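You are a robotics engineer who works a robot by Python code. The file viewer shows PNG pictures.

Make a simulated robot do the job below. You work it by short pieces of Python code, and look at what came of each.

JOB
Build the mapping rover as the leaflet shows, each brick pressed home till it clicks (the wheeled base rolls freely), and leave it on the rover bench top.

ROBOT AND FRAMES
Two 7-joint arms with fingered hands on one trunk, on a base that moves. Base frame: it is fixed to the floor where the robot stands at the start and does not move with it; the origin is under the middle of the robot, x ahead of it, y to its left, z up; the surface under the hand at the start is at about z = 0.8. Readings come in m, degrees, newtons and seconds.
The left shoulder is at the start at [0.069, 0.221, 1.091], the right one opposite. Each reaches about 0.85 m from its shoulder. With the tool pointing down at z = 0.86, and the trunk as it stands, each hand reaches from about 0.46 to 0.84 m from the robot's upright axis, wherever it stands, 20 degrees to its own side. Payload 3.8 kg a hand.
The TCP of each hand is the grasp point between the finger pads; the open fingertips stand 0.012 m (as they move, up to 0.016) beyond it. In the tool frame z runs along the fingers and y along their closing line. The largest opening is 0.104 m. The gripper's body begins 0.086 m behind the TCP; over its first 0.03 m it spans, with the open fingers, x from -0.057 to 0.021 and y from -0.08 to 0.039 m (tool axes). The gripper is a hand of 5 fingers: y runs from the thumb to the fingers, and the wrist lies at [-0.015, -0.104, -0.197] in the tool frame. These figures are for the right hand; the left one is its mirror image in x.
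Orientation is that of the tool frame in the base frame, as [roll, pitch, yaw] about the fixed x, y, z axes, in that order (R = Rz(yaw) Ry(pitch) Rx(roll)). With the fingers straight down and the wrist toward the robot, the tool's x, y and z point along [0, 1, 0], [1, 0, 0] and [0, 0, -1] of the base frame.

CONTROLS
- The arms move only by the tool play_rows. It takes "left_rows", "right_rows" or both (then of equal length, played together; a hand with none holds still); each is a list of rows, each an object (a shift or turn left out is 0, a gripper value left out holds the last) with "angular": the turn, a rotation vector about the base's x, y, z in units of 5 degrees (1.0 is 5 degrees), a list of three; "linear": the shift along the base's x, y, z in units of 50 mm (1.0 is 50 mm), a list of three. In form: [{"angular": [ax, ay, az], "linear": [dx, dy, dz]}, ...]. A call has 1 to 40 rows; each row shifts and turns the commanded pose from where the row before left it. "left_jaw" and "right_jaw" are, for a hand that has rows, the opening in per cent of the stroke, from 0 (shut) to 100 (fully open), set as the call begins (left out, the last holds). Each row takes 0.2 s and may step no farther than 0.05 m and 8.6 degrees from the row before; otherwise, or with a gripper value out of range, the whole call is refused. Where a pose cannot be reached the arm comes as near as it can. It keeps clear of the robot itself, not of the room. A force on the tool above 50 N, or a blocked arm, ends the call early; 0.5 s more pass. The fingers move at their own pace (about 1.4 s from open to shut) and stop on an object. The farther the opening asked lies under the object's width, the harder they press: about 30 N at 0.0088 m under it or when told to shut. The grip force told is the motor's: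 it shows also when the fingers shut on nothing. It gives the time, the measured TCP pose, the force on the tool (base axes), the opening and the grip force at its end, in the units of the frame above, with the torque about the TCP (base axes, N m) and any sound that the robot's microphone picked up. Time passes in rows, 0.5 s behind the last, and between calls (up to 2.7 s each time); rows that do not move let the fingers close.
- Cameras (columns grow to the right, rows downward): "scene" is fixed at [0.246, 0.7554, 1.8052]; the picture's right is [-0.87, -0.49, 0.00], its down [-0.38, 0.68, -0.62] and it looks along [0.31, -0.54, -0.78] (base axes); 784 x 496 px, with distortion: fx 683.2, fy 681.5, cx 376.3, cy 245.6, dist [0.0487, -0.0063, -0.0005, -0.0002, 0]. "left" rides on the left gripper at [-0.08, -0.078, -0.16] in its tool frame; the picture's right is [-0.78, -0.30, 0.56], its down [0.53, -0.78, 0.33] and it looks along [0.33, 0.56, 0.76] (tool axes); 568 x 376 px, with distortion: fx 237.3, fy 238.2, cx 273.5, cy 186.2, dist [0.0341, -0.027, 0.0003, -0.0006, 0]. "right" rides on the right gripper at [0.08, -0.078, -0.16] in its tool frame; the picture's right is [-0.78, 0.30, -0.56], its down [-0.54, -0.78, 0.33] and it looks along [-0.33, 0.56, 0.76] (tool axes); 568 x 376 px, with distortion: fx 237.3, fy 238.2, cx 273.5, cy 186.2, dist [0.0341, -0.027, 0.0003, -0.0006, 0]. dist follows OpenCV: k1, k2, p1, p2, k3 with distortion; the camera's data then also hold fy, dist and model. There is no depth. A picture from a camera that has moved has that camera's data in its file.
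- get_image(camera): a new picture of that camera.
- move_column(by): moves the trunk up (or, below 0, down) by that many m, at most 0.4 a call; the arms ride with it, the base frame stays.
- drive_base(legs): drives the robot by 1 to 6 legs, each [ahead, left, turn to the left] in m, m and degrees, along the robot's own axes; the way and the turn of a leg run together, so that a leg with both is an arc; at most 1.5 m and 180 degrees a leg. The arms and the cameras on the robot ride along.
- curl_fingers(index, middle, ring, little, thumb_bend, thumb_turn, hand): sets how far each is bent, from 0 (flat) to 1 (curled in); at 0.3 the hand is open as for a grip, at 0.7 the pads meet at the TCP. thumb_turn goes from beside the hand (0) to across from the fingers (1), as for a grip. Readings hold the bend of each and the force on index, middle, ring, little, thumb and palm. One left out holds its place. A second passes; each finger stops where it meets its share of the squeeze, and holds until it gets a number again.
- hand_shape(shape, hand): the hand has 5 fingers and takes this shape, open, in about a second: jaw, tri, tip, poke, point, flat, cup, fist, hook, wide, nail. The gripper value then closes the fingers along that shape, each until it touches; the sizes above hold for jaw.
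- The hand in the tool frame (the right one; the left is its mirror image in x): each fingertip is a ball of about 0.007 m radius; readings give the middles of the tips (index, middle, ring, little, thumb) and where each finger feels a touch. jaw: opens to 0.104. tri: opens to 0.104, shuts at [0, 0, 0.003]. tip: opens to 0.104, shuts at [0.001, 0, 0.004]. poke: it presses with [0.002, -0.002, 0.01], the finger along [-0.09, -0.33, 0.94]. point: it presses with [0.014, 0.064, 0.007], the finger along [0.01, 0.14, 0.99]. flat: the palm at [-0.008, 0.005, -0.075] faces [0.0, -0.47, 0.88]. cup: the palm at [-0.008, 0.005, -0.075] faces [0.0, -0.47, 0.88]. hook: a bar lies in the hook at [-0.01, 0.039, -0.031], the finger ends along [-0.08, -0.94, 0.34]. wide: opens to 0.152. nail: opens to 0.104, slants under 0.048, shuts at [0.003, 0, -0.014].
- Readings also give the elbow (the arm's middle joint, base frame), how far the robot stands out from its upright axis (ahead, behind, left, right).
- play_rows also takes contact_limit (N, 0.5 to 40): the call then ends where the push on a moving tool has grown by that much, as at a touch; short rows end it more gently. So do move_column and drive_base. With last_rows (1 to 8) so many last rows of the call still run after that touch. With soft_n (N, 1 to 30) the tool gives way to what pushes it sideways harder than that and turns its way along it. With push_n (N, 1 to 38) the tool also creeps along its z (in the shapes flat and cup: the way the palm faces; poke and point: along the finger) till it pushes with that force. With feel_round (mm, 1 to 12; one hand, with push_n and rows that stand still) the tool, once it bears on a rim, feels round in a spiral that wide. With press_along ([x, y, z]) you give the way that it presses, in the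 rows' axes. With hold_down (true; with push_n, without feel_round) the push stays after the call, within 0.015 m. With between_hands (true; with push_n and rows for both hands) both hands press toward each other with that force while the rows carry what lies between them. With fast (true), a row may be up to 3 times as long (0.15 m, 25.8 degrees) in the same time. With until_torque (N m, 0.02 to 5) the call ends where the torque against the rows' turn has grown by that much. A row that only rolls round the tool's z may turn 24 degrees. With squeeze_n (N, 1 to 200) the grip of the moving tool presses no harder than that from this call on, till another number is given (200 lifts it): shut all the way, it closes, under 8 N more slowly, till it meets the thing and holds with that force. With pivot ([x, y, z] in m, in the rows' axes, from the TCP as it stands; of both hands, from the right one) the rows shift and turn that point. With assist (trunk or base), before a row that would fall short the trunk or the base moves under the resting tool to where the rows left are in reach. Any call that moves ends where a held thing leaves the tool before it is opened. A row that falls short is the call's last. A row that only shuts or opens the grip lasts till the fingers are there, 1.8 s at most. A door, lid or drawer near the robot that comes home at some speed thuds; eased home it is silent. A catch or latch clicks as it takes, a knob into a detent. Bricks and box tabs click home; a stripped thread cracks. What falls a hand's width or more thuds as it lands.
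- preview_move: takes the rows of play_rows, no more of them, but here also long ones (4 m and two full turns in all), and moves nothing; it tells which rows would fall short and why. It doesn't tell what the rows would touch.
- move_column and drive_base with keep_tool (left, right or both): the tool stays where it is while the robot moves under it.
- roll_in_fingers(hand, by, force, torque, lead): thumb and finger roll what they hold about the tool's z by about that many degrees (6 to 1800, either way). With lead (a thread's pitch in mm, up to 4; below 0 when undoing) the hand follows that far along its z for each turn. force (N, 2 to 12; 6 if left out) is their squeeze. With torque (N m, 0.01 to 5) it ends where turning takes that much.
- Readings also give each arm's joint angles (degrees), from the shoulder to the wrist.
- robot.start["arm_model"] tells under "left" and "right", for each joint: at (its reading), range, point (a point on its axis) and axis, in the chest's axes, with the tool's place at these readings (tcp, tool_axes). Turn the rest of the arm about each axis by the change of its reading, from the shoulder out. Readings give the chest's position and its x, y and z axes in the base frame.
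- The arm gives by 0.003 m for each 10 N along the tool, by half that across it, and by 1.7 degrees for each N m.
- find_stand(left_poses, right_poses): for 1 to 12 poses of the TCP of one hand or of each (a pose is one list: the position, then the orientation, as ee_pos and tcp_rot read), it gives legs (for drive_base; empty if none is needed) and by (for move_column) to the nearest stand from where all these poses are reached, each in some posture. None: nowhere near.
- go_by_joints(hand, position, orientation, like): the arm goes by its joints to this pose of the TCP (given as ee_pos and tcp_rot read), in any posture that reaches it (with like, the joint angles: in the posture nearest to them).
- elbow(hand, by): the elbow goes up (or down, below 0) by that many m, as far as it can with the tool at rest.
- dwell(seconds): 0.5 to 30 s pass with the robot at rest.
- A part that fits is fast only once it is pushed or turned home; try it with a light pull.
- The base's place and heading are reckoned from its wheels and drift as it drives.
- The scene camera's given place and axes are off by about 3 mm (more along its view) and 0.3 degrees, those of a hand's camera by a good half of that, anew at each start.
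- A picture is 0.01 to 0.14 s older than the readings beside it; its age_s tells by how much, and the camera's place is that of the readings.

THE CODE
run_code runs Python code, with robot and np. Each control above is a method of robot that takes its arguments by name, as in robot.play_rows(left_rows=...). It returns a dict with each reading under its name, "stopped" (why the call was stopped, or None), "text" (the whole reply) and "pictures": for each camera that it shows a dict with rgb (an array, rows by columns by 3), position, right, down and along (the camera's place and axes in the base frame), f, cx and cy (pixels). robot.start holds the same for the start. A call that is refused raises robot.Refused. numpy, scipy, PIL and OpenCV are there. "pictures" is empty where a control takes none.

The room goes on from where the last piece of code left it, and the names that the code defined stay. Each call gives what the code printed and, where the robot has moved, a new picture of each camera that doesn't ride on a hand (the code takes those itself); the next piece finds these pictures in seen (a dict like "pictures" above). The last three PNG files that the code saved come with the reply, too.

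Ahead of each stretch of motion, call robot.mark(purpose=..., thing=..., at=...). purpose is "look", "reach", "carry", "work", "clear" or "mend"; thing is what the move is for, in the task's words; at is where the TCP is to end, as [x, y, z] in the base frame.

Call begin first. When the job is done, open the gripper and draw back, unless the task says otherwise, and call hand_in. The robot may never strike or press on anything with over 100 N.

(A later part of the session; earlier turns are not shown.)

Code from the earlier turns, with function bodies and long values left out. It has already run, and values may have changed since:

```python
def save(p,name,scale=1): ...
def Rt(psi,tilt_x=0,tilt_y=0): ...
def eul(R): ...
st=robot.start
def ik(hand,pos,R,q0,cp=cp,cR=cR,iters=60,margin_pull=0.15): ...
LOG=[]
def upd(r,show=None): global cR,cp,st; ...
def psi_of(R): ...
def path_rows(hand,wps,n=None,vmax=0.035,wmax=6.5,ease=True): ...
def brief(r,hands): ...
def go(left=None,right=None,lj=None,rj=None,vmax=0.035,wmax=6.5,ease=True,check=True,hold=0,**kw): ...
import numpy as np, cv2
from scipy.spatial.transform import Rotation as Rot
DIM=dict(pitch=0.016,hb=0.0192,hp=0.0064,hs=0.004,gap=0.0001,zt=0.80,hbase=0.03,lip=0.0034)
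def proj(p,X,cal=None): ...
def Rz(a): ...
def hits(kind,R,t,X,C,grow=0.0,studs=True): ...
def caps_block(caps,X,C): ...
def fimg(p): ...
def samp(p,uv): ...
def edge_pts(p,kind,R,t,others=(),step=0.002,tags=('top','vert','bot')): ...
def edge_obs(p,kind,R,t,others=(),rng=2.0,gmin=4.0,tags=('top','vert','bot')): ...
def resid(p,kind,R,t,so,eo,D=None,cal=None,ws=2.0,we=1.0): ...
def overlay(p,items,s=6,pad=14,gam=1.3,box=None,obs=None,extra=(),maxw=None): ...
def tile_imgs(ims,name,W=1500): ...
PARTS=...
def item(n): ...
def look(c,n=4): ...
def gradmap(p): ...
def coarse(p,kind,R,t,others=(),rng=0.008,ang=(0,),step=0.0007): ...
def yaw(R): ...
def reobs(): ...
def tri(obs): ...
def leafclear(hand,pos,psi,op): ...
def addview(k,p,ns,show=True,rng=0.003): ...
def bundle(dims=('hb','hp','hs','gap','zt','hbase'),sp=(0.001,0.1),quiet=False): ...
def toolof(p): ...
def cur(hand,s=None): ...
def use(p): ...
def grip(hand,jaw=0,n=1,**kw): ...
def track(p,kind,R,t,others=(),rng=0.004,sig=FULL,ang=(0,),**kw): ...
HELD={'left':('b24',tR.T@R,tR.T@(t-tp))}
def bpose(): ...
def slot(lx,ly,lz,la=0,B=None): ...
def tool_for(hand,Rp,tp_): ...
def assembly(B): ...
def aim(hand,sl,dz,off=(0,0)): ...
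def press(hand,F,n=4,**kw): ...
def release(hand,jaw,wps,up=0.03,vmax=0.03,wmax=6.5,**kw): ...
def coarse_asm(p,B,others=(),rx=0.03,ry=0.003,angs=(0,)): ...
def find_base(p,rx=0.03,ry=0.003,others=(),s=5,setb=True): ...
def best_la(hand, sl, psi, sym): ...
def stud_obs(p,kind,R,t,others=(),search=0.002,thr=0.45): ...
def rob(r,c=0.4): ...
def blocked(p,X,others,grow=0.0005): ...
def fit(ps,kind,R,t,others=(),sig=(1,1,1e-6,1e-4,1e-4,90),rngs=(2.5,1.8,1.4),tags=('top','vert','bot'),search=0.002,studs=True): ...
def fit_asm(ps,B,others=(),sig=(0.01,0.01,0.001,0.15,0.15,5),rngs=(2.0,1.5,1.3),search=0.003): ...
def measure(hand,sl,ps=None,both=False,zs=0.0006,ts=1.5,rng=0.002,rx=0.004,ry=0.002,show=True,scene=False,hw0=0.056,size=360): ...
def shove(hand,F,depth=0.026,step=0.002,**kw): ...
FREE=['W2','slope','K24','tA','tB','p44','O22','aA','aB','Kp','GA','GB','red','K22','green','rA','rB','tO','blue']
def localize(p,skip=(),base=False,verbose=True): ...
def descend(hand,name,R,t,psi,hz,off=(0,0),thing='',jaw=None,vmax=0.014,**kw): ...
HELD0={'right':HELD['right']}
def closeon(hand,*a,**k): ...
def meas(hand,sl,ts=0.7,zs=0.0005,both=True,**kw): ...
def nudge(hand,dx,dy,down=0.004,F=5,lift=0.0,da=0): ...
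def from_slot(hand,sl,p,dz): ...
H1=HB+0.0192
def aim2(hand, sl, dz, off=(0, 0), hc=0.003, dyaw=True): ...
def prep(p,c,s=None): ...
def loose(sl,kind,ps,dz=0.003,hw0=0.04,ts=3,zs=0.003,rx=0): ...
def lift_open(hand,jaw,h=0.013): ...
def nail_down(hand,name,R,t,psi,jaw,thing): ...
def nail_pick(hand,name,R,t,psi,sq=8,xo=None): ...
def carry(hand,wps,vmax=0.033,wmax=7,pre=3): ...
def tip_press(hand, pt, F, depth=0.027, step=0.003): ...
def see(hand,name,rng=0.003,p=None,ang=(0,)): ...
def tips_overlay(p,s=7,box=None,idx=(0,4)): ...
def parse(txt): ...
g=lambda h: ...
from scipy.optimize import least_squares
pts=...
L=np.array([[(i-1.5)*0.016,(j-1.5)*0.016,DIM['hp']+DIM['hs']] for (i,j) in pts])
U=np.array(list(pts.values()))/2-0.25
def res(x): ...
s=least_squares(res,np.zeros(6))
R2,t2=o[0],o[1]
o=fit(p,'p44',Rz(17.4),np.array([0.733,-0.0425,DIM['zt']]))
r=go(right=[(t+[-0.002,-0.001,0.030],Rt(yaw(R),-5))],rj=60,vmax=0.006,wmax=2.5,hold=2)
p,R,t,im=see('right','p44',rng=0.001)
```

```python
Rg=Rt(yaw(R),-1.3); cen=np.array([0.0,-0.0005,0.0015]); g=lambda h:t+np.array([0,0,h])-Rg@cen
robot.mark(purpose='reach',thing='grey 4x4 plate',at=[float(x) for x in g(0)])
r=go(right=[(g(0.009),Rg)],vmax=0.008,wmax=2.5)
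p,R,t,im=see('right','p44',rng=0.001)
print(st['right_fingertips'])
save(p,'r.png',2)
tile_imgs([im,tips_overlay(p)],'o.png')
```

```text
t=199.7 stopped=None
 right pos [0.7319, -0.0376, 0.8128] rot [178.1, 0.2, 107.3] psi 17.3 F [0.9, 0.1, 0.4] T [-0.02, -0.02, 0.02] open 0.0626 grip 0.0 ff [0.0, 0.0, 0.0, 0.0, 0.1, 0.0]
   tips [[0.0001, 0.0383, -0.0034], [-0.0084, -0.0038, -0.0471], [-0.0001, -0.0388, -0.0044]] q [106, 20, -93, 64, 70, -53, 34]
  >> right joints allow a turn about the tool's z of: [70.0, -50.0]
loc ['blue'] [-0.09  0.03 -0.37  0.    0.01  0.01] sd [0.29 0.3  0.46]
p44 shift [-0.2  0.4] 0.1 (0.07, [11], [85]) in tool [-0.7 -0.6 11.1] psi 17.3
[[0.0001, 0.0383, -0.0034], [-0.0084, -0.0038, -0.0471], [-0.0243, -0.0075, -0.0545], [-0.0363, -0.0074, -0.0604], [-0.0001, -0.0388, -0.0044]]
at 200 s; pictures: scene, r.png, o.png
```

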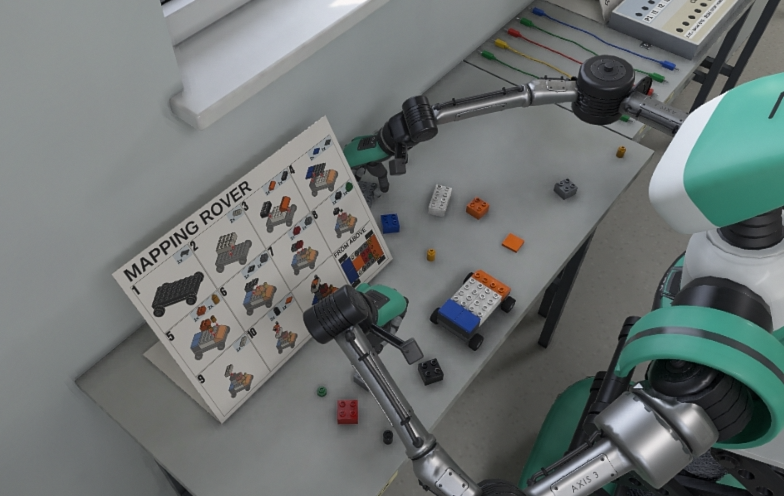

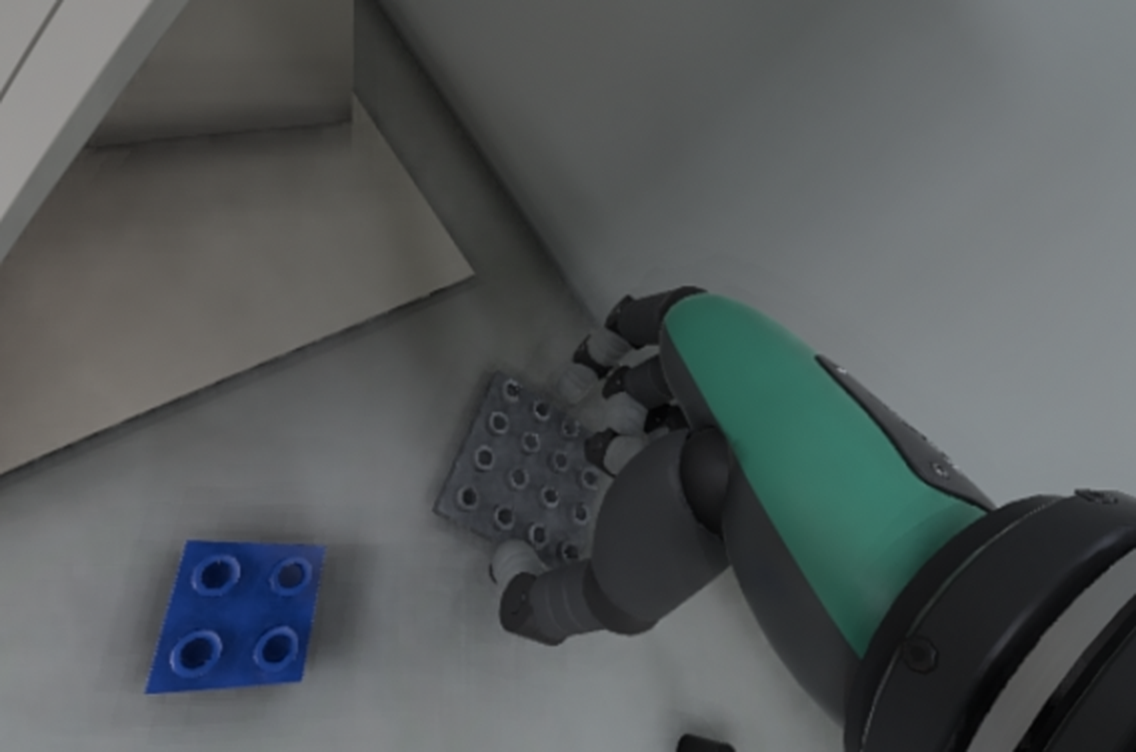

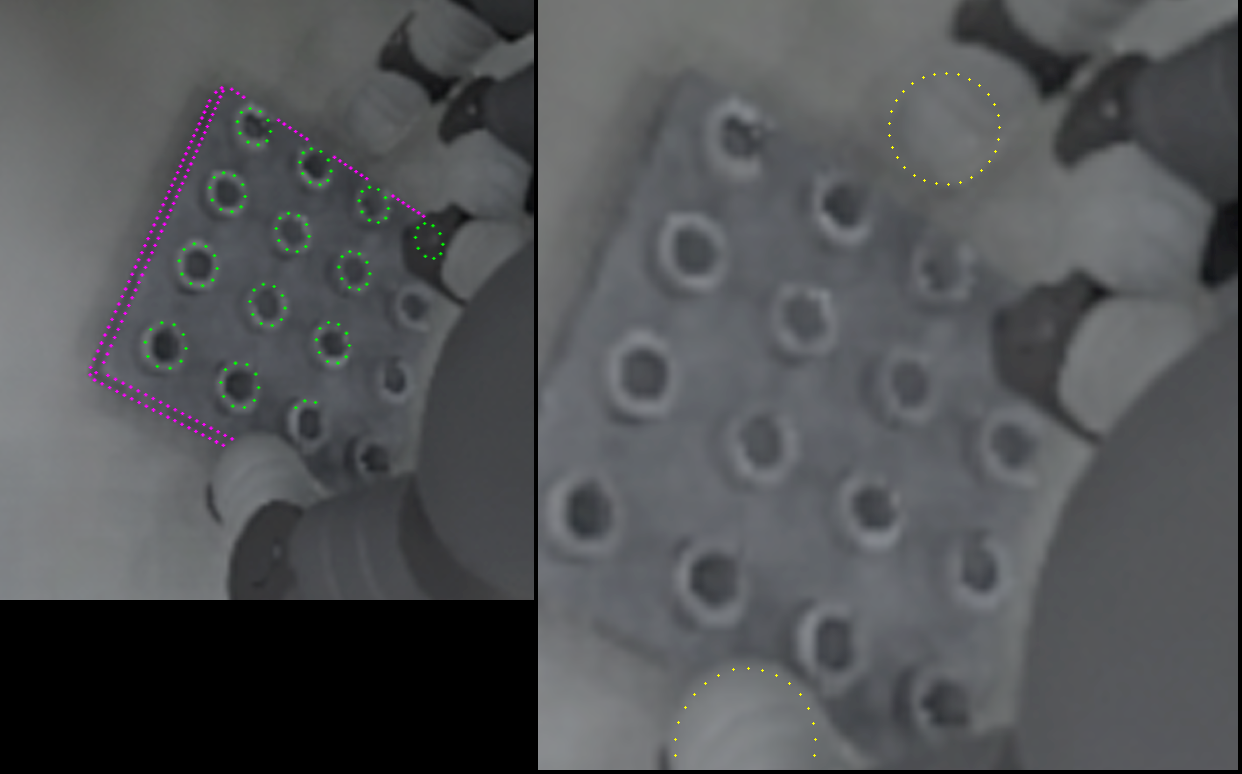

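```python
r=go(right=[(g(0.004),Rg),(g(-0.004),Rg)],vmax=0.003,wmax=2,ease=False,contact_limit=4)
d=parse(r['text']); print(d.get('right_touch'), d.get('right_fingertips'))
p,R,t,im=see('right','p44',rng=0.001)
tile_imgs([im,tips_overlay(p)],'o.png')
```

```text
t=201.3 stopped=stopped in row 5 (right hand): the force on the tool changed by as much as was asked; the commanded pose now lies on the row's line, as far along as the tool got
 right pos [0.7317, -0.0385, 0.8064] rot [178.8, -0.2, 107.3] psi 17.3 F [-0.2, 0.1, 0.3] T [-0.05, 0.02, 0.02] open 0.0624 grip 0.1 ff [0.0, 0.0, 0.1, 0.1, 1.0, 0.0]
   tips [[0.0001, 0.0383, -0.0034], [-0.0084, -0.0038, -0.0471], [-0.0001, -0.0388, -0.0044]] q [105, 19, -93, 63, 70, -53, 34]
  >> right_touch: [-, -, -, -, [-0.0028, -0.0401, 0.0058]]
  >> right joints allow a turn about the tool's z of: [70.0, -50.0]
  >> stopped in row 5 (right hand): the force on the tool changed by as much as was asked; the commanded pose now lies on the row's line, as far along as the tool got
[-, -, -, -, [-0.0028, -0.0401, 0.0058]] [[0.0001, 0.0383, -0.0034], [-0.0084, -0.0038, -0.0471], [-0.0243, -0.0075, -0.0545], [-0.0363, -0.0074, -0.0604], [-0.0001, -0.0388, -0.0044]]
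loc ['blue'] [-0.55  0.11 -0.09  0.01  0.04  0.01] sd [0.28 0.29 0.44]
p44 shift [-0.3  0.2] 0.1 (0.06, [10], [91]) in tool [-0.7 -0.1  5. ] psi 17.3
at 201 s; pictures: scene, o.png
```

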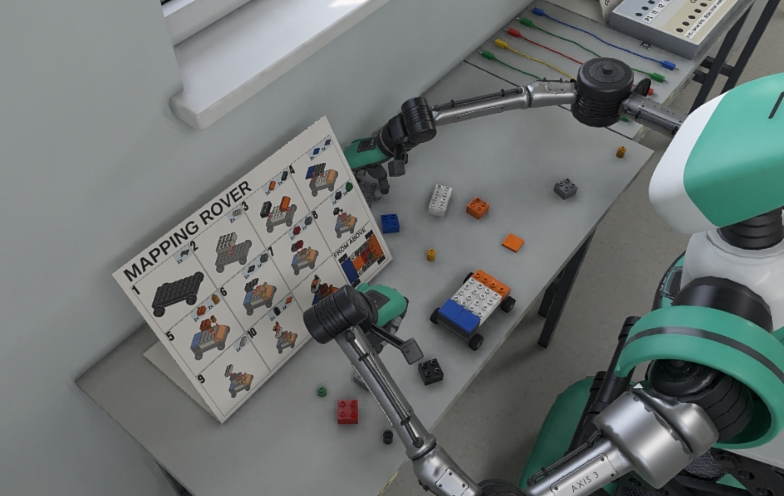

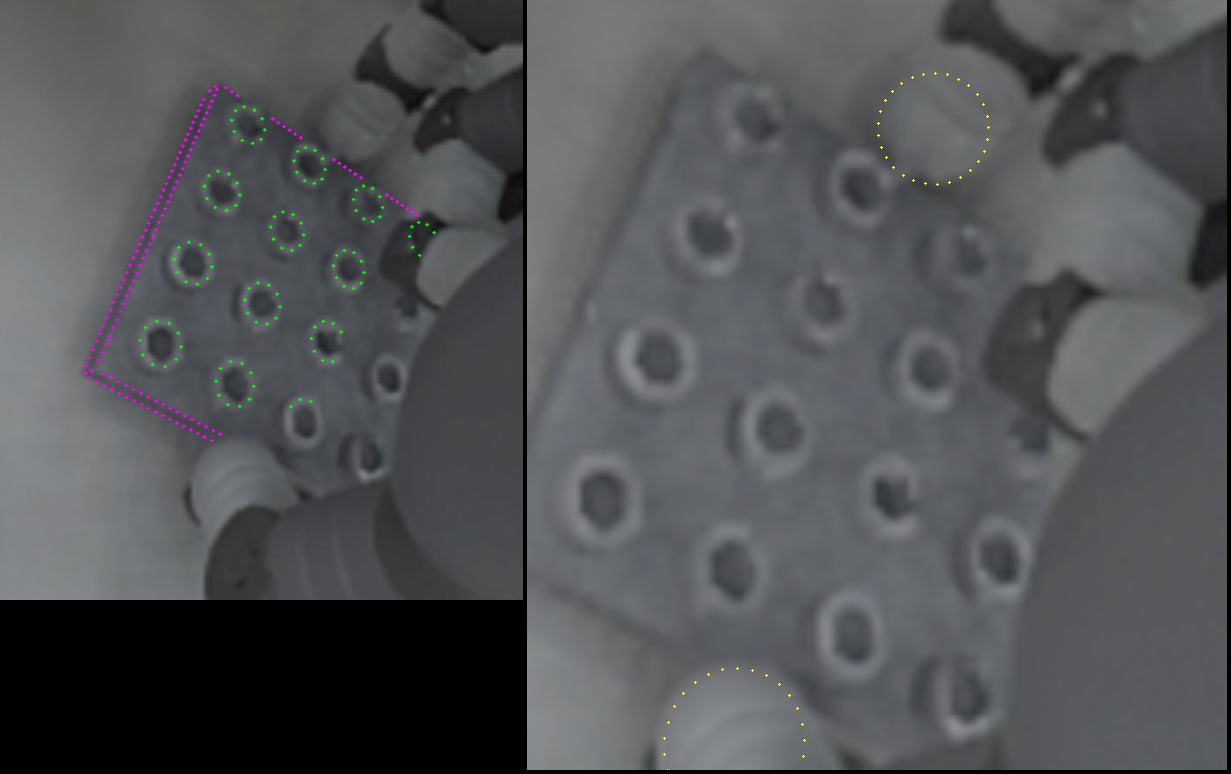

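```python
Rg=Rt(yaw(R)-4.5,-15); cen=np.array([0.004,0.0075,0.0003]); g=lambda h:t+np.array([0,0,h])-Rg@cen
print(g(0.01),g(0))
robot.mark(purpose='reach',thing='grey 4x4 plate',at=[float(x) for x in g(0)])
c0=cur('right')[0]
r=go(right=[(c0+[0,0,0.008],Rt(yaw(R)-1,-4)),(g(0.011),Rg)],rj=44,vmax=0.006,wmax=3,hold=1)
r=robot.curl_fingers(hand='right',index=0.36); upd(r); brief(r,['right'])
p,R,t,im=see('right','p44',rng=0.001)
print(st['right_fingertips'])
save(p,'r.png',2)
tile_imgs([im,tips_overlay(p)],'o.png')
```

```text
[ 0.72577779 -0.04555092  0.81026407] [ 0.72577779 -0.04555092  0.80026407]
t=203.1 stopped=None
 right pos [0.7252, -0.0466, 0.8106] rot [164.7, -0.3, 103.0] psi 12.9 F [-0.2, -0.5, -0.1] T [-0.02, -0.01, 0.02] open 0.0452 grip 0.0 ff [0.1, 0.0, 0.0, 0.0, 0.0, 0.0]
   tips [[0.0012, 0.0293, -0.0134], [-0.0084, -0.0038, -0.0471], [0.0012, -0.0297, -0.0153]] q [103, 29, -95, 82, 45, -47, 60]
  >> right joints allow a turn about the tool's z of: [90.0, -30.0]
t=204.4 stopped=None
 right pos [0.7252, -0.0464, 0.8106] rot [164.8, -0.3, 103.1] psi 13.0 F [-0.5, -0.5, 0.3] T [0.0, 0.01, 0.01] open 0.0371 grip 0.1 ff [0.0, 0.0, 0.1, 0.0, 0.0, 0.0]
   tips [[0.0055, 0.0216, -0.0078], [-0.0084, -0.0038, -0.0471], [0.0012, -0.0297, -0.0153]] q [103, 29, -95, 82, 45, -47, 60]
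  >> left_mean force: [0.06, 0.42, -0.21]
  >> right_mean force: [-0.03, 0.02, 0.03]
loc ['blue'] [ 0.46 -0.54 -0.31 -0.03  0.    0.  ] sd [0.27 0.26 0.4 ]
p44 shift [-0.8  0.4] 0.2 (0.05, [10], [97]) in tool [5.4 4.8 9.2] psi 12.9
[[0.0055, 0.0216, -0.0078], [-0.0084, -0.0038, -0.0471], [-0.0248, -0.0067, -0.0559], [-0.0361, -0.0079, -0.0625], [0.0012, -0.0297, -0.0153]]
at 204 s; pictures: scene, r.png, o.png
```

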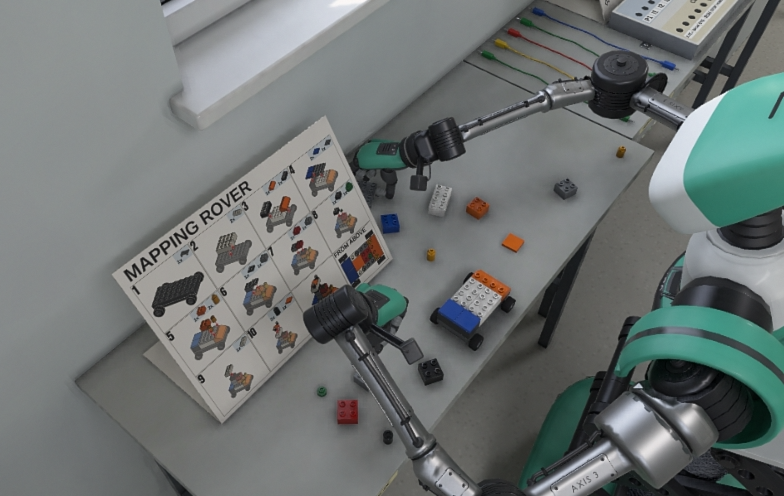

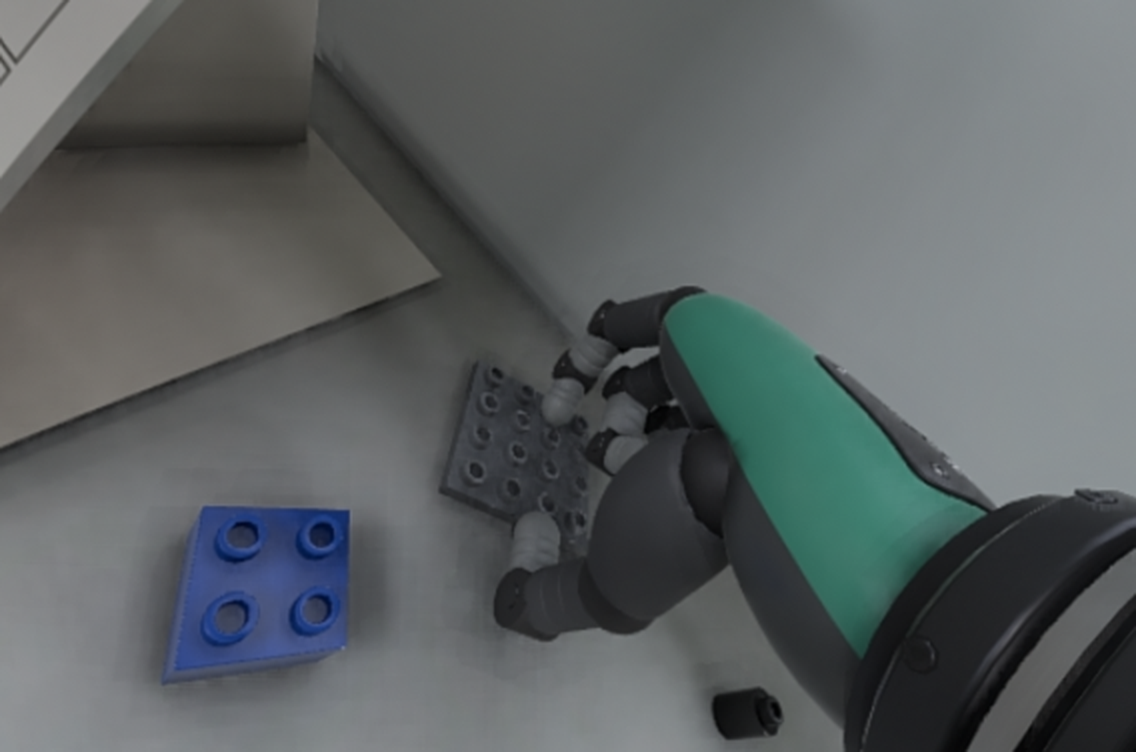

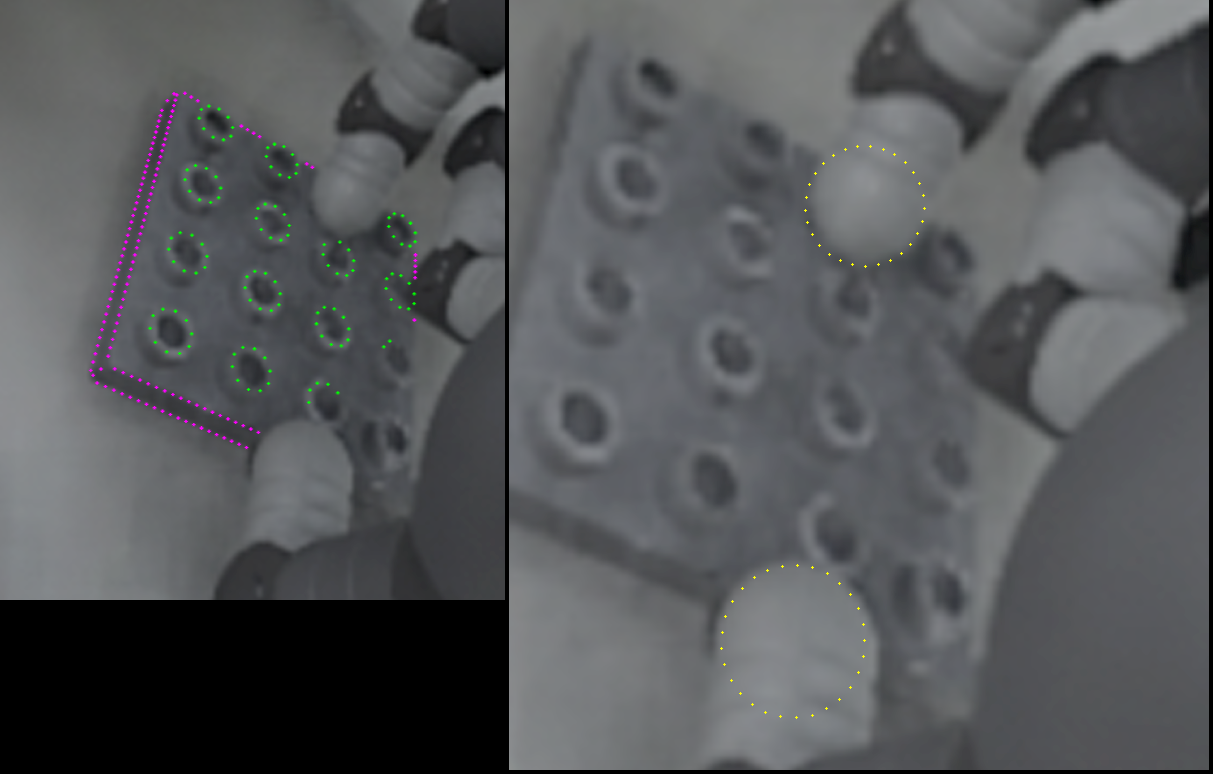

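```python
r=robot.play_rows(right_rows=[{'linear':[0,0,0.2]},{'linear':[0,0,0]},{'linear':[0,0,0]}]); upd(r); brief(r,['right'])
print(parse(r['text'])['right_bend'])
if st['right_fingertips'][0][1]<0.046:
    r=robot.curl_fingers(hand='right',index=0.36); upd(r); brief(r,['right']); print(parse(r['text'])['right_bend'])
p,R,t,im=see('right','p44',rng=0.001)
print(st['right_fingertips'])
tile_imgs([im,tips_overlay(p)],'o.png')
```

```text
t=205.5 stopped=None
 right pos [0.7266, -0.0458, 0.8197] rot [164.8, -0.3, 103.0] psi 12.9 F [-0.4, -0.1, -0.3] T [-0.03, 0.02, -0.04] open 0.0394 grip 0.1 ff [0.1, 0.0, 0.1, 0.0, 0.1, 0.0]
   tips [[0.005, 0.024, -0.0055], [-0.0084, -0.0038, -0.0471], [0.0012, -0.0297, -0.0153]] q [104, 29, -96, 82, 46, -47, 60]
  >> left_mean force: [0.05, -0.04, -0.13]
  >> right_mean force: [-0.45, 0.05, -0.01]
  >> right joints allow a turn about the tool's z of: [90.0, -30.0]
[0.64, 0.93, 0.95, 0.96, 0.4, 1.0]
t=206.8 stopped=None
 right pos [0.7266, -0.0459, 0.8197] rot [164.8, -0.3, 103.0] psi 12.9 F [-0.9, 0.0, -0.2] T [-0.01, 0.0, 0.01] open 0.0455 grip 0.0 ff [0.0, 0.0, 0.1, 0.0, 0.0, 0.1]
   tips [[0.0055, 0.0276, -0.0009], [-0.0084, -0.0038, -0.0471], [0.0012, -0.0297, -0.0153]] q [104, 29, -96, 82, 46, -47, 60]
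  >> left_mean force: [-0.17, 0.19, -0.05]
  >> right_mean force: [-0.2, -0.15, -0.01]
[0.57, 0.93, 0.95, 0.96, 0.4, 1.0]
loc ['blue'] [ 0.57 -0.14 -0.88 -0.01  0.    0.01] sd [0.29 0.27 0.45]
p44 shift [-0.4  0.2] 0.1 (0.07, [12], [110]) in tool [ 5.3  2.7 19.6] psi 13.0
[[0.0055, 0.0276, -0.0009], [-0.0084, -0.0038, -0.0471], [-0.0248, -0.0067, -0.0559], [-0.0361, -0.0079, -0.0625], [0.0012, -0.0297, -0.0153]]
at 207 s; pictures: scene, o.png
```

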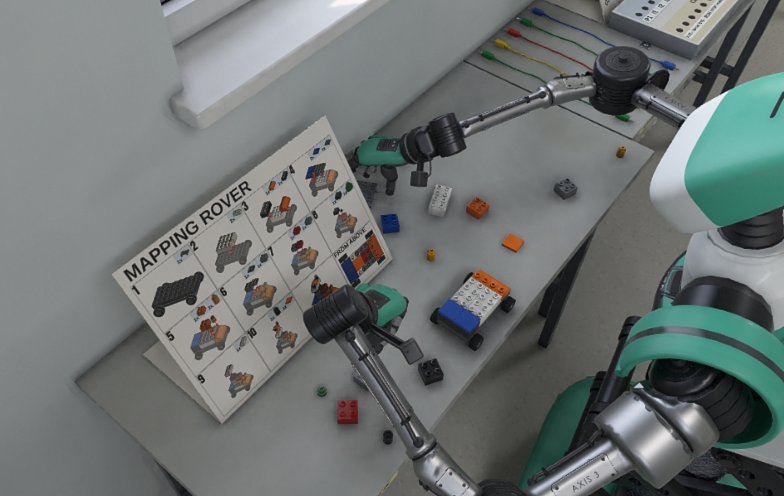

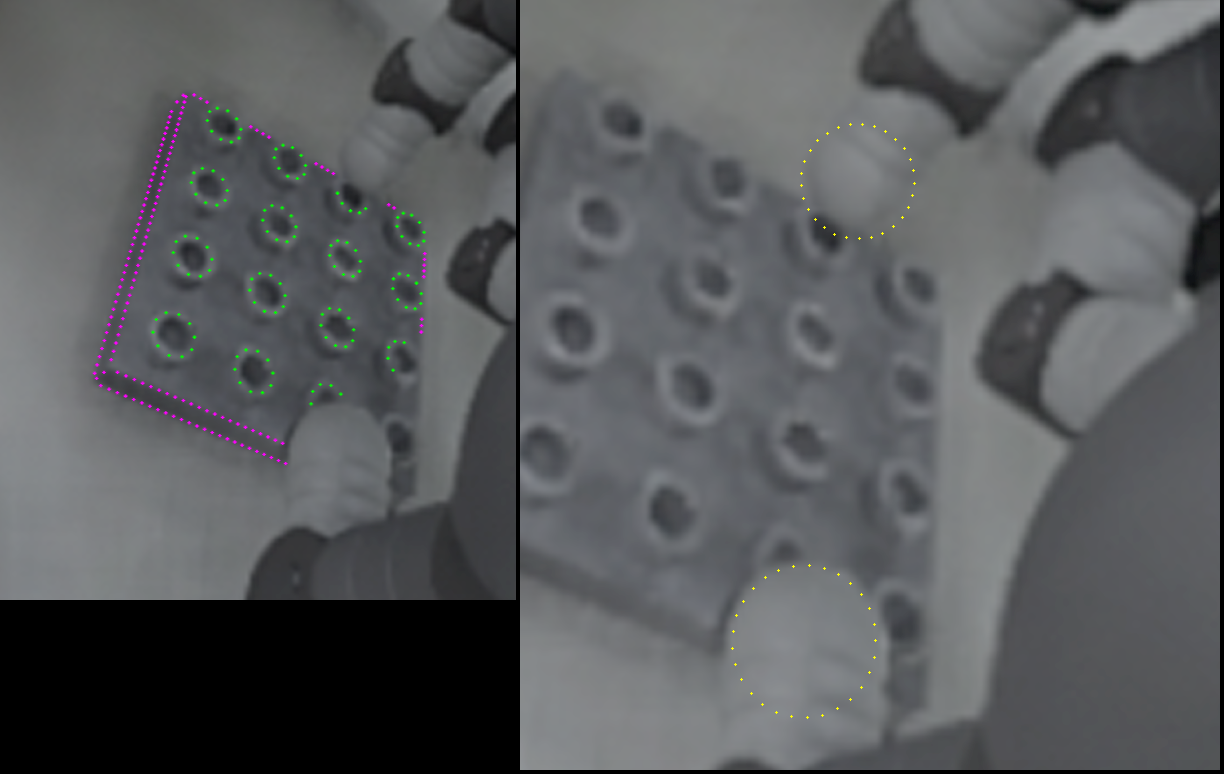

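```python
r=robot.play_rows(right_rows=[{'linear':[0,0,0]}],squeeze_n=200); upd(r); brief(r,['right'])
print(parse(r['text'])['right_bend'])
r=robot.curl_fingers(hand='right',index=0.34); upd(r); brief(r,['right']); print(parse(r['text'])['right_bend'])
```

```text
t=207.5 stopped=None
 right pos [0.7266, -0.0459, 0.8197] rot [164.8, -0.3, 103.0] psi 12.9 F [-0.2, 0.4, -0.5] T [0.01, 0.02, 0.01] open 0.0558 grip 0.0 ff [0.0, 0.0, 0.0, 0.1, 0.0, 0.1]
   tips [[0.0059, 0.0386, 0.0031], [-0.0084, -0.0038, -0.0471], [0.0012, -0.0297, -0.0153]] q [104, 29, -96, 82, 46, -47, 60]
  >> left_mean force: [0.12, -0.42, -0.4]
  >> right_mean force: [0.06, 0.07, 0.3]
  >> right joints allow a turn about the tool's z of: [90.0, -30.0]
[0.47, 0.93, 0.95, 0.96, 0.4, 1.0]
t=208.5 stopped=None
 right pos [0.7266, -0.0459, 0.8197] rot [164.8, -0.3, 103.0] psi 12.9 F [0.7, 0.2, 0.6] T [-0.05, 0.02, 0.01] open 0.07 grip 0.1 ff [0.0, 0.1, 0.0, 0.0, 0.0, 0.0]
   tips [[0.0066, 0.0518, 0.0043], [-0.0084, -0.0038, -0.0471], [0.0012, -0.0297, -0.0153]] q [104, 29, -96, 82, 46, -47, 60]
  >> left_mean force: [-0.19, 0.06, 0.0]
  >> right_mean force: [-0.1, -0.31, 0.17]
[0.35, 0.93, 0.95, 0.96, 0.4, 1.0]
at 209 s; pictures: scene
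```

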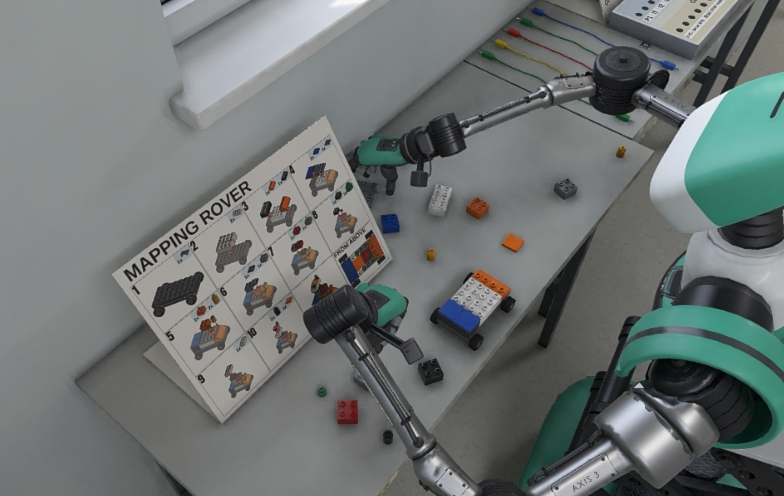

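```python
p,R,t,im=see('right','p44',rng=0.001)
Rg=Rt(yaw(R)-4.2,-15); cen=np.array([0.004,0.0085,0.0003]); g=lambda h:t+np.array([0,0,h])-Rg@cen
r=go(right=[(g(0.012),Rg),(g(0.004),Rg),(g(-0.004),Rg)],vmax=0.004,wmax=2,ease=False,contact_limit=3)
d=parse(r['text']); print(d.get('right_touch'), d.get('right_fingertips'))
p,R,t,im=see('right','p44',rng=0.001)
tile_imgs([im,tips_overlay(p)],'o.png')
```

```text
loc ['blue'] [ 0.54 -0.14 -0.85 -0.01  0.    0.01] sd [0.29 0.27 0.45]
p44 shift [-0.4  0.2] 0.1 (0.07, [13], [111]) in tool [ 5.2  2.7 19.6] psi 13.0
t=210.5 stopped=stopped in row 7 (right hand): the force on the tool changed by as much as was asked; the commanded pose now lies on the row's line, as far along as the tool got
 right pos [0.7247, -0.0451, 0.8015] rot [165.4, -0.2, 103.1] psi 13.0 F [0.1, 0.9, 0.7] T [0.01, 0.05, -0.02] open 0.0712 grip 0.1 ff [0.0, 0.1, 0.1, 0.0, 0.9, 0.0]
   tips [[0.0063, 0.0548, 0.0041], [-0.0084, -0.0038, -0.0471], [0.0012, -0.0297, -0.0153]] q [103, 28, -96, 81, 45, -47, 60]
  >> right_touch: [-, -, -, -, [-0.0022, -0.0339, -0.0065]]
  >> right joints allow a turn about the tool's z of: [90.0, -20.0]
  >> stopped in row 7 (right hand): the force on the tool changed by as much as was asked; the commanded pose now lies on the row's line, as far along as the tool got
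[-, -, -, -, [-0.0022, -0.0339, -0.0065]] [[0.0063, 0.0548, 0.0041], [-0.0084, -0.0038, -0.0471], [-0.0248, -0.0067, -0.0559], [-0.0361, -0.0079, -0.0625], [0.0012, -0.0297, -0.0153]]
loc ['blue'] [-0.58 -0.28 -0.86 -0.    0.06 -0.01] sd [0.26 0.24 0.39]
p44 shift [-0.6  0.4] 0.2 (0.06, [12], [95]) in tool [3.4 7.  1.8] psi 13.0
at 211 s; pictures: scene, o.png
```

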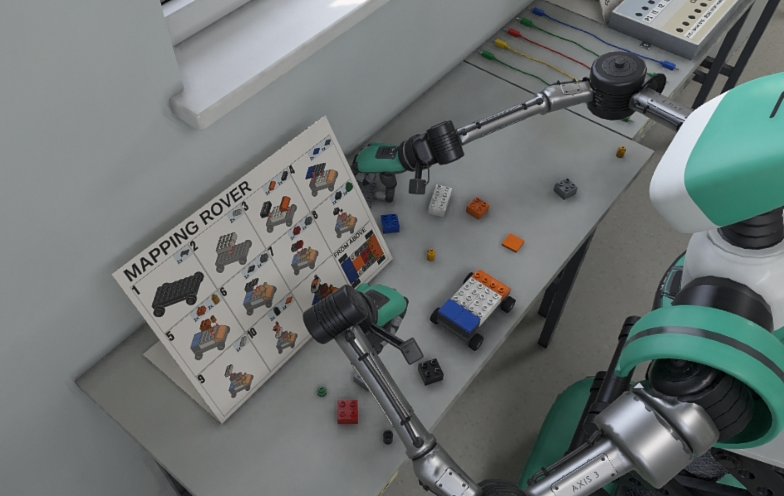

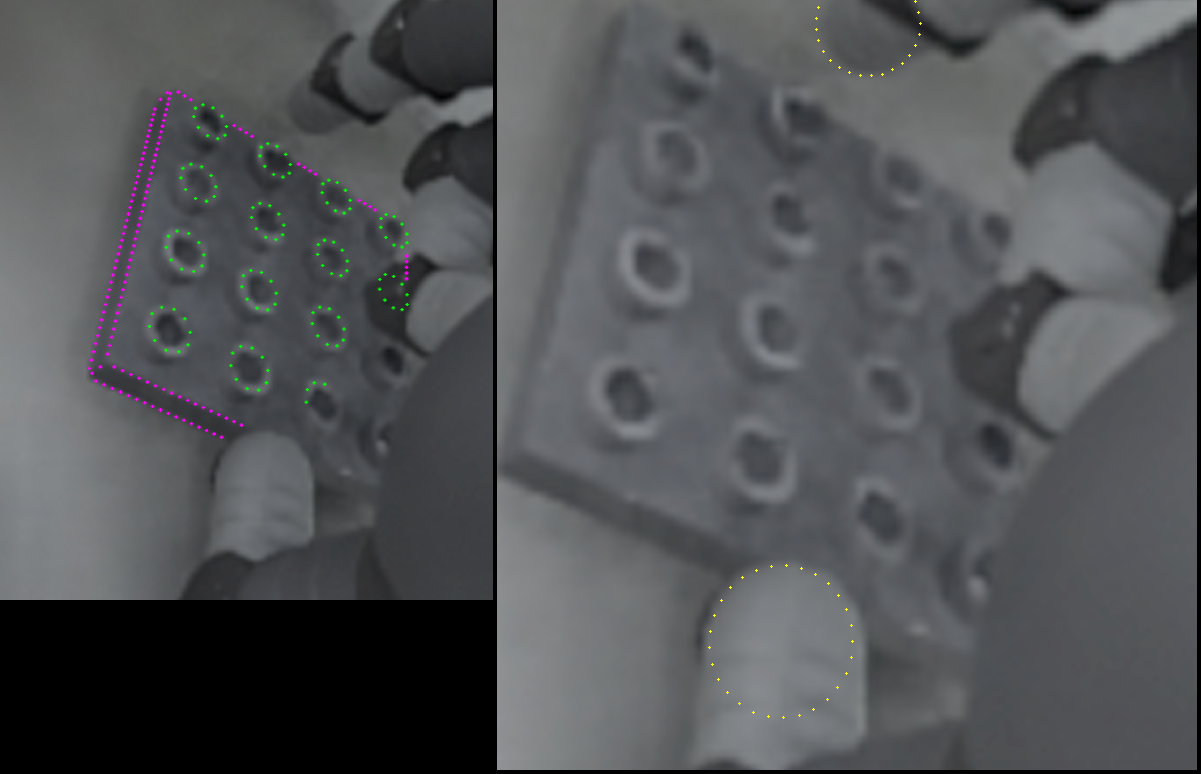

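```python
c0,R0=cur('right')
piv=R0@np.array([0,-0.034,-0.0065])
Rn=Rt(0,1.2)@Rt(0,0).T
rv=Rot.from_matrix(Rt(13,-13.4)@Rt(13,-14.6).T).as_rotvec()
r=robot.play_rows(right_rows=[{'angular':[float(x) for x in np.degrees(rv)/5],'linear':[0,0,-0.0004/0.05]}],pivot=[float(x) for x in piv],squeeze_n=14); upd(r); brief(r,['right'])
r=robot.curl_fingers(hand='right',index=0.56); upd(r); brief(r,['right']); print(parse(r['text'])['right_bend'])
p,R,t,im=see('right','p44',rng=0.001)
tile_imgs([im,tips_overlay(p)],'o.png')
```

```text
t=211.1 stopped=None
 right pos [0.7257, -0.0444, 0.8022] rot [166.3, 0.1, 102.9] psi 12.9 F [0.6, 0.2, 0.7] T [-0.03, 0.02, -0.04] open 0.0712 grip 0.3 ff [0.1, 0.1, 0.1, 0.0, 0.7, 0.0]
   tips [[0.0063, 0.0548, 0.0041], [-0.0084, -0.0038, -0.0471], [0.0012, -0.0297, -0.0153]] q [103, 28, -96, 80, 46, -47, 59]
  >> right_touch: [-, -, -, -, [-0.003, -0.0335, -0.0075]]
  >> right joints allow a turn about the tool's z of: [90.0, -30.0]
t=212.2 stopped=None
 right pos [0.726, -0.0442, 0.8027] rot [166.0, 0.0, 103.0] psi 13.0 F [1.4, 0.5, 1.5] T [0.05, 0.02, -0.01] open 0.0603 grip 5.1 ff [5.2, 0.0, 0.0, 0.1, 3.8, 0.1]
   tips [[0.0072, 0.0409, 0.0061], [-0.0084, -0.0038, -0.0471], [0.0013, -0.0315, -0.0142]] q [103, 28, -96, 80, 46, -47, 59]
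  >> left_mean force: [-0.28, -0.21, -0.1]
  >> right_mean force: [0.53, -0.15, 1.39]
  >> right_touch: [[0.007, 0.0362, 0.006], -, -, -, [0.0009, -0.0266, -0.0082]]
[0.43, 0.93, 0.95, 0.96, 0.39, 1.0]
loc ['blue'] [ 0.36  0.53 -1.16  0.02  0.02  0.02] sd [0.26 0.25 0.4 ]
p44 shift [-4.  -0.4] 0.7 (0.07, [12], [87]) in tool [3.5 4.  0.9] psi 13.0
at 212 s; pictures: scene, o.png
```

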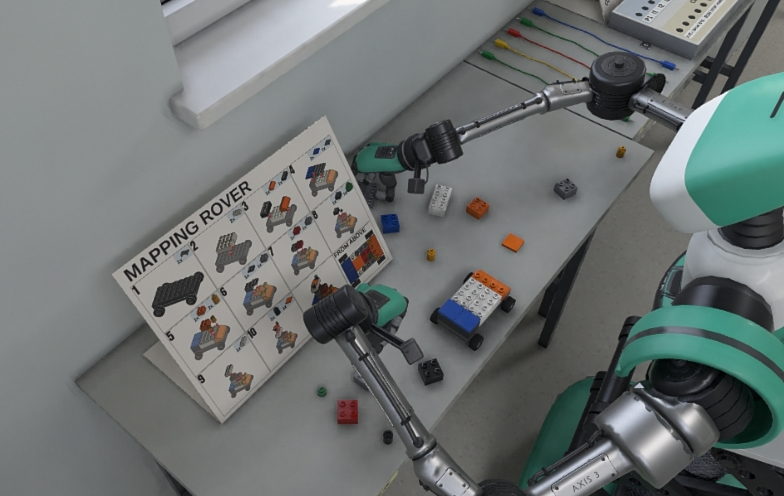

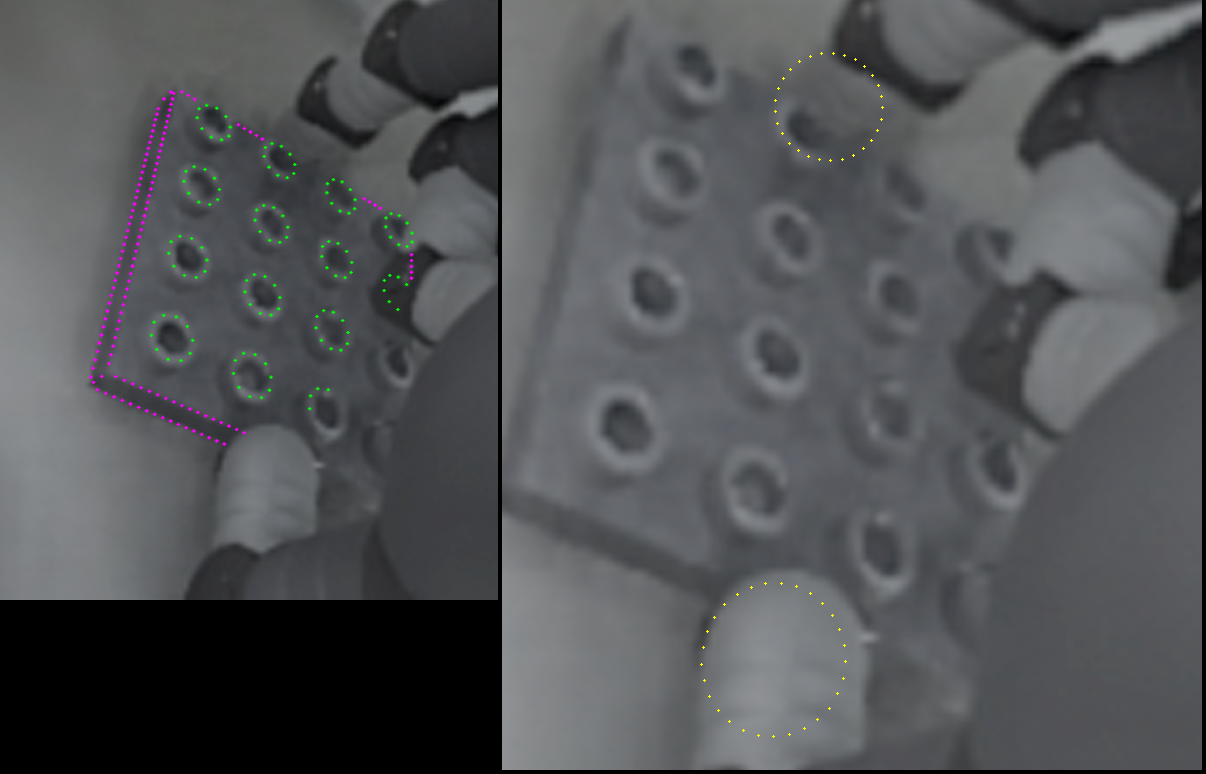

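```python
robot.mark(purpose='carry',thing='grey 4x4 plate',at=[0.4157,0.108,0.853])
rows=[{'linear':[0,0,z/0.05]} for z in (0.001,0.002,0.003,0.004,0.004)]
r=robot.play_rows(right_rows=rows); upd(r); brief(r,['right'])
p=look('right'); localize(p,skip=('p44',))
o=fit(p,'p44',R,t+np.array([0,0,0.013]),sig=(0.003,0.003,0.004,6,6,6)); R2,t2=o[0],o[1]; print(t2,eul(R2),o[-1])
for c in [(1,1),(1,-1),(-1,1),(-1,-1)]: print(c, np.round((t2+R2@np.array([c[0]*0.032,c[1]*0.032,0]))[2]-DIM['zt'],4))
save(p,'r.png',2)
tile_imgs([overlay(p,[('p44',R2,t2)],s=6)],'o.png')
```

```text
t=213.4 stopped=None
 right pos [0.7259, -0.0447, 0.8138] rot [166.4, 0.1, 102.9] psi 12.9 F [0.2, -0.3, 0.2] T [0.02, 0.0, 0.04] open 0.0599 grip 4.5 ff [3.9, 0.0, 0.0, 0.1, 4.1, 0.0]
   tips [[0.0076, 0.0395, 0.0057], [-0.0084, -0.0038, -0.0471], [0.0014, -0.0322, -0.0141]] q [104, 28, -95, 80, 48, -48, 58]
  >> right_touch: [[0.0079, 0.0363, 0.0041], -, -, -, [0.0008, -0.0267, -0.0079]]
  >> right joints allow a turn about the tool's z of: [90.0, -80.0]
loc ['blue'] [-0.8   0.63 -0.39  0.03  0.05  0.01] sd [0.27 0.27 0.42]
[ 0.72802384 -0.04138852  0.81386902] [-0.40934347 -1.14277433 18.51562075] (0.08, [12], [55])
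(1, 1) 0.0124
(1, -1) 0.0128
(-1, 1) 0.0111
(-1, -1) 0.0115
at 213 s; pictures: scene, r.png, o.png
```

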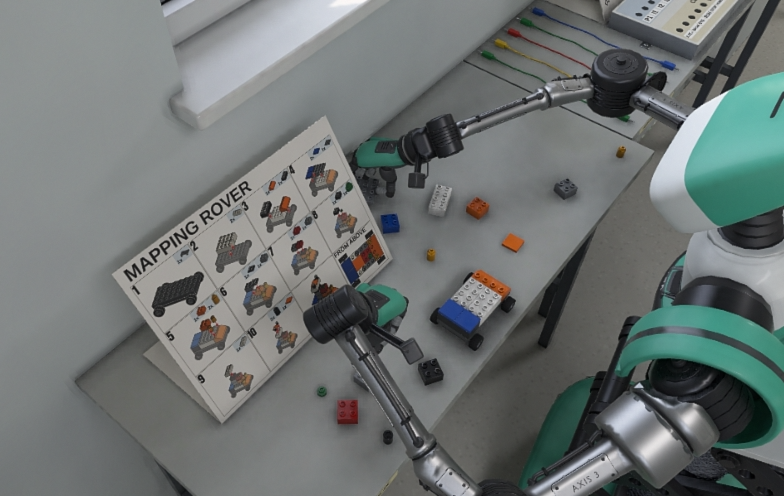

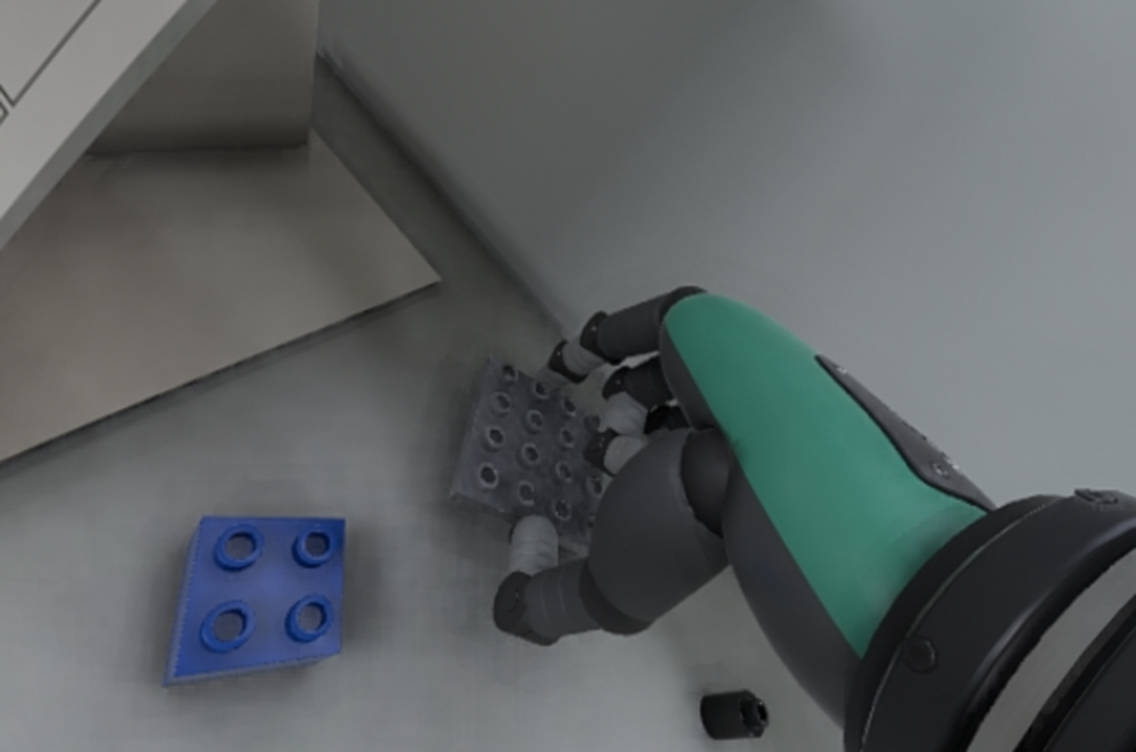

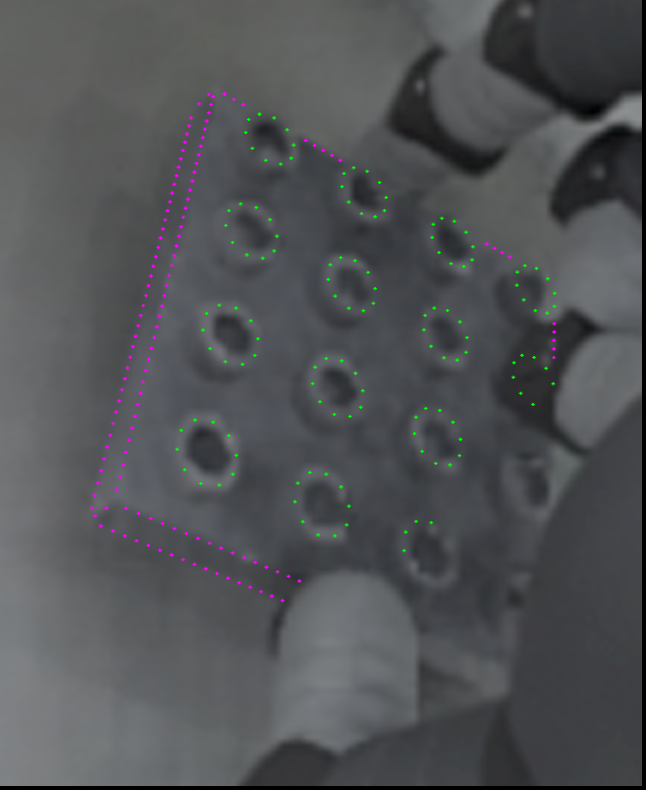

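```python
Pt,Rtl=toolof(p)
HELD['right']=('p44',Rtl.T@R2,Rtl.T@(t2-Pt)); HELD0['right']=HELD['right']
if 'p44' in FREE: FREE.remove('p44')
use(p)
SL=(0,0,H1,0)
la=best_la('right',(0,0,H1),-15,4) if False else None
import traceback
for la in (0,90,180,270):
    pos,Rr=aim('right',(0,0,H1,la),0.014)
    print(la,pos,psi_of(Rr),eul(Rr))
```

```text
0 [0.41270705 0.11274728 0.86618733] -105.87603215888052 [167.57760251  -0.15050804 -15.84287918]
90 [0.41104839 0.10554901 0.8661738 ] -15.891596205756976 [167.4333004   -0.22013593  74.15747555]
180 [0.41824666 0.10389033 0.8661793 ] 74.14054192156736 [167.36367286  -0.07583429 164.15754338]
270 [0.41990533 0.1110886  0.86619283] 164.15595296038472 [ 167.50797442   -0.00620674 -105.84267194]
at 213 s; pictures: none, as the robot has not moved
```

```python
SL=(0,0,H1,90)
pos,Rr=aim('right',SL,0.014,off=(0.001,0))
print(pos)
Rm=lambda psi:Rt(psi,-12.8)
wps=[(np.array([0.715,-0.047,0.845]),Rm(10)),(np.array([0.64,-0.04,0.868]),Rm(3)),(np.array([0.52,0.02,0.875]),Rm(-8)),(pos+[0.012,-0.012,0.005],Rr),(pos,Rr)]
rows=path_rows('right',wps,vmax=0.03,wmax=5)
print(len(rows))
pv=robot.preview_move(right_rows=rows); print(pv['text'])
d=parse(LOG[-1]); cp_=np.array(d['chest position']); cR_=np.array(d['chest axes']).T
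q=ik('right',pos,Rr,st['right_joint angles'],cp_,cR_); print(q)
q=ik('right',pos,Rr,st['right_joint angles']); print(q)
```

```text
[0.41086887 0.10456526 0.86617201]
16
every row is in reach
right fingertips at the last pose, as now bent (base frame): [[0.451, 0.102, 0.869], [0.395, 0.101, 0.912], [0.386, 0.087, 0.92], [0.38, 0.077, 0.925], [0.378, 0.116, 0.873]]
(array([ 137.54483421,   -6.55132556, -105.21576931,  112.85441589,
         75.42297487,  -95.04124212,  133.23640401]), np.float64(3.119960785826079e-06), np.float64(16.44867443783094), array([ 0.33924611, -0.16028828,  1.17571092]))
(array([ 121.74360964,   -6.99671608, -109.96507417,  109.73513529,
         64.33131781,  -95.94735685,  133.67918203]), np.float64(3.4164016805454856e-06), np.float64(16.00328391699675), array([ 0.34212629, -0.15826093,  1.17833804]))
at 213 s; pictures: scene
```

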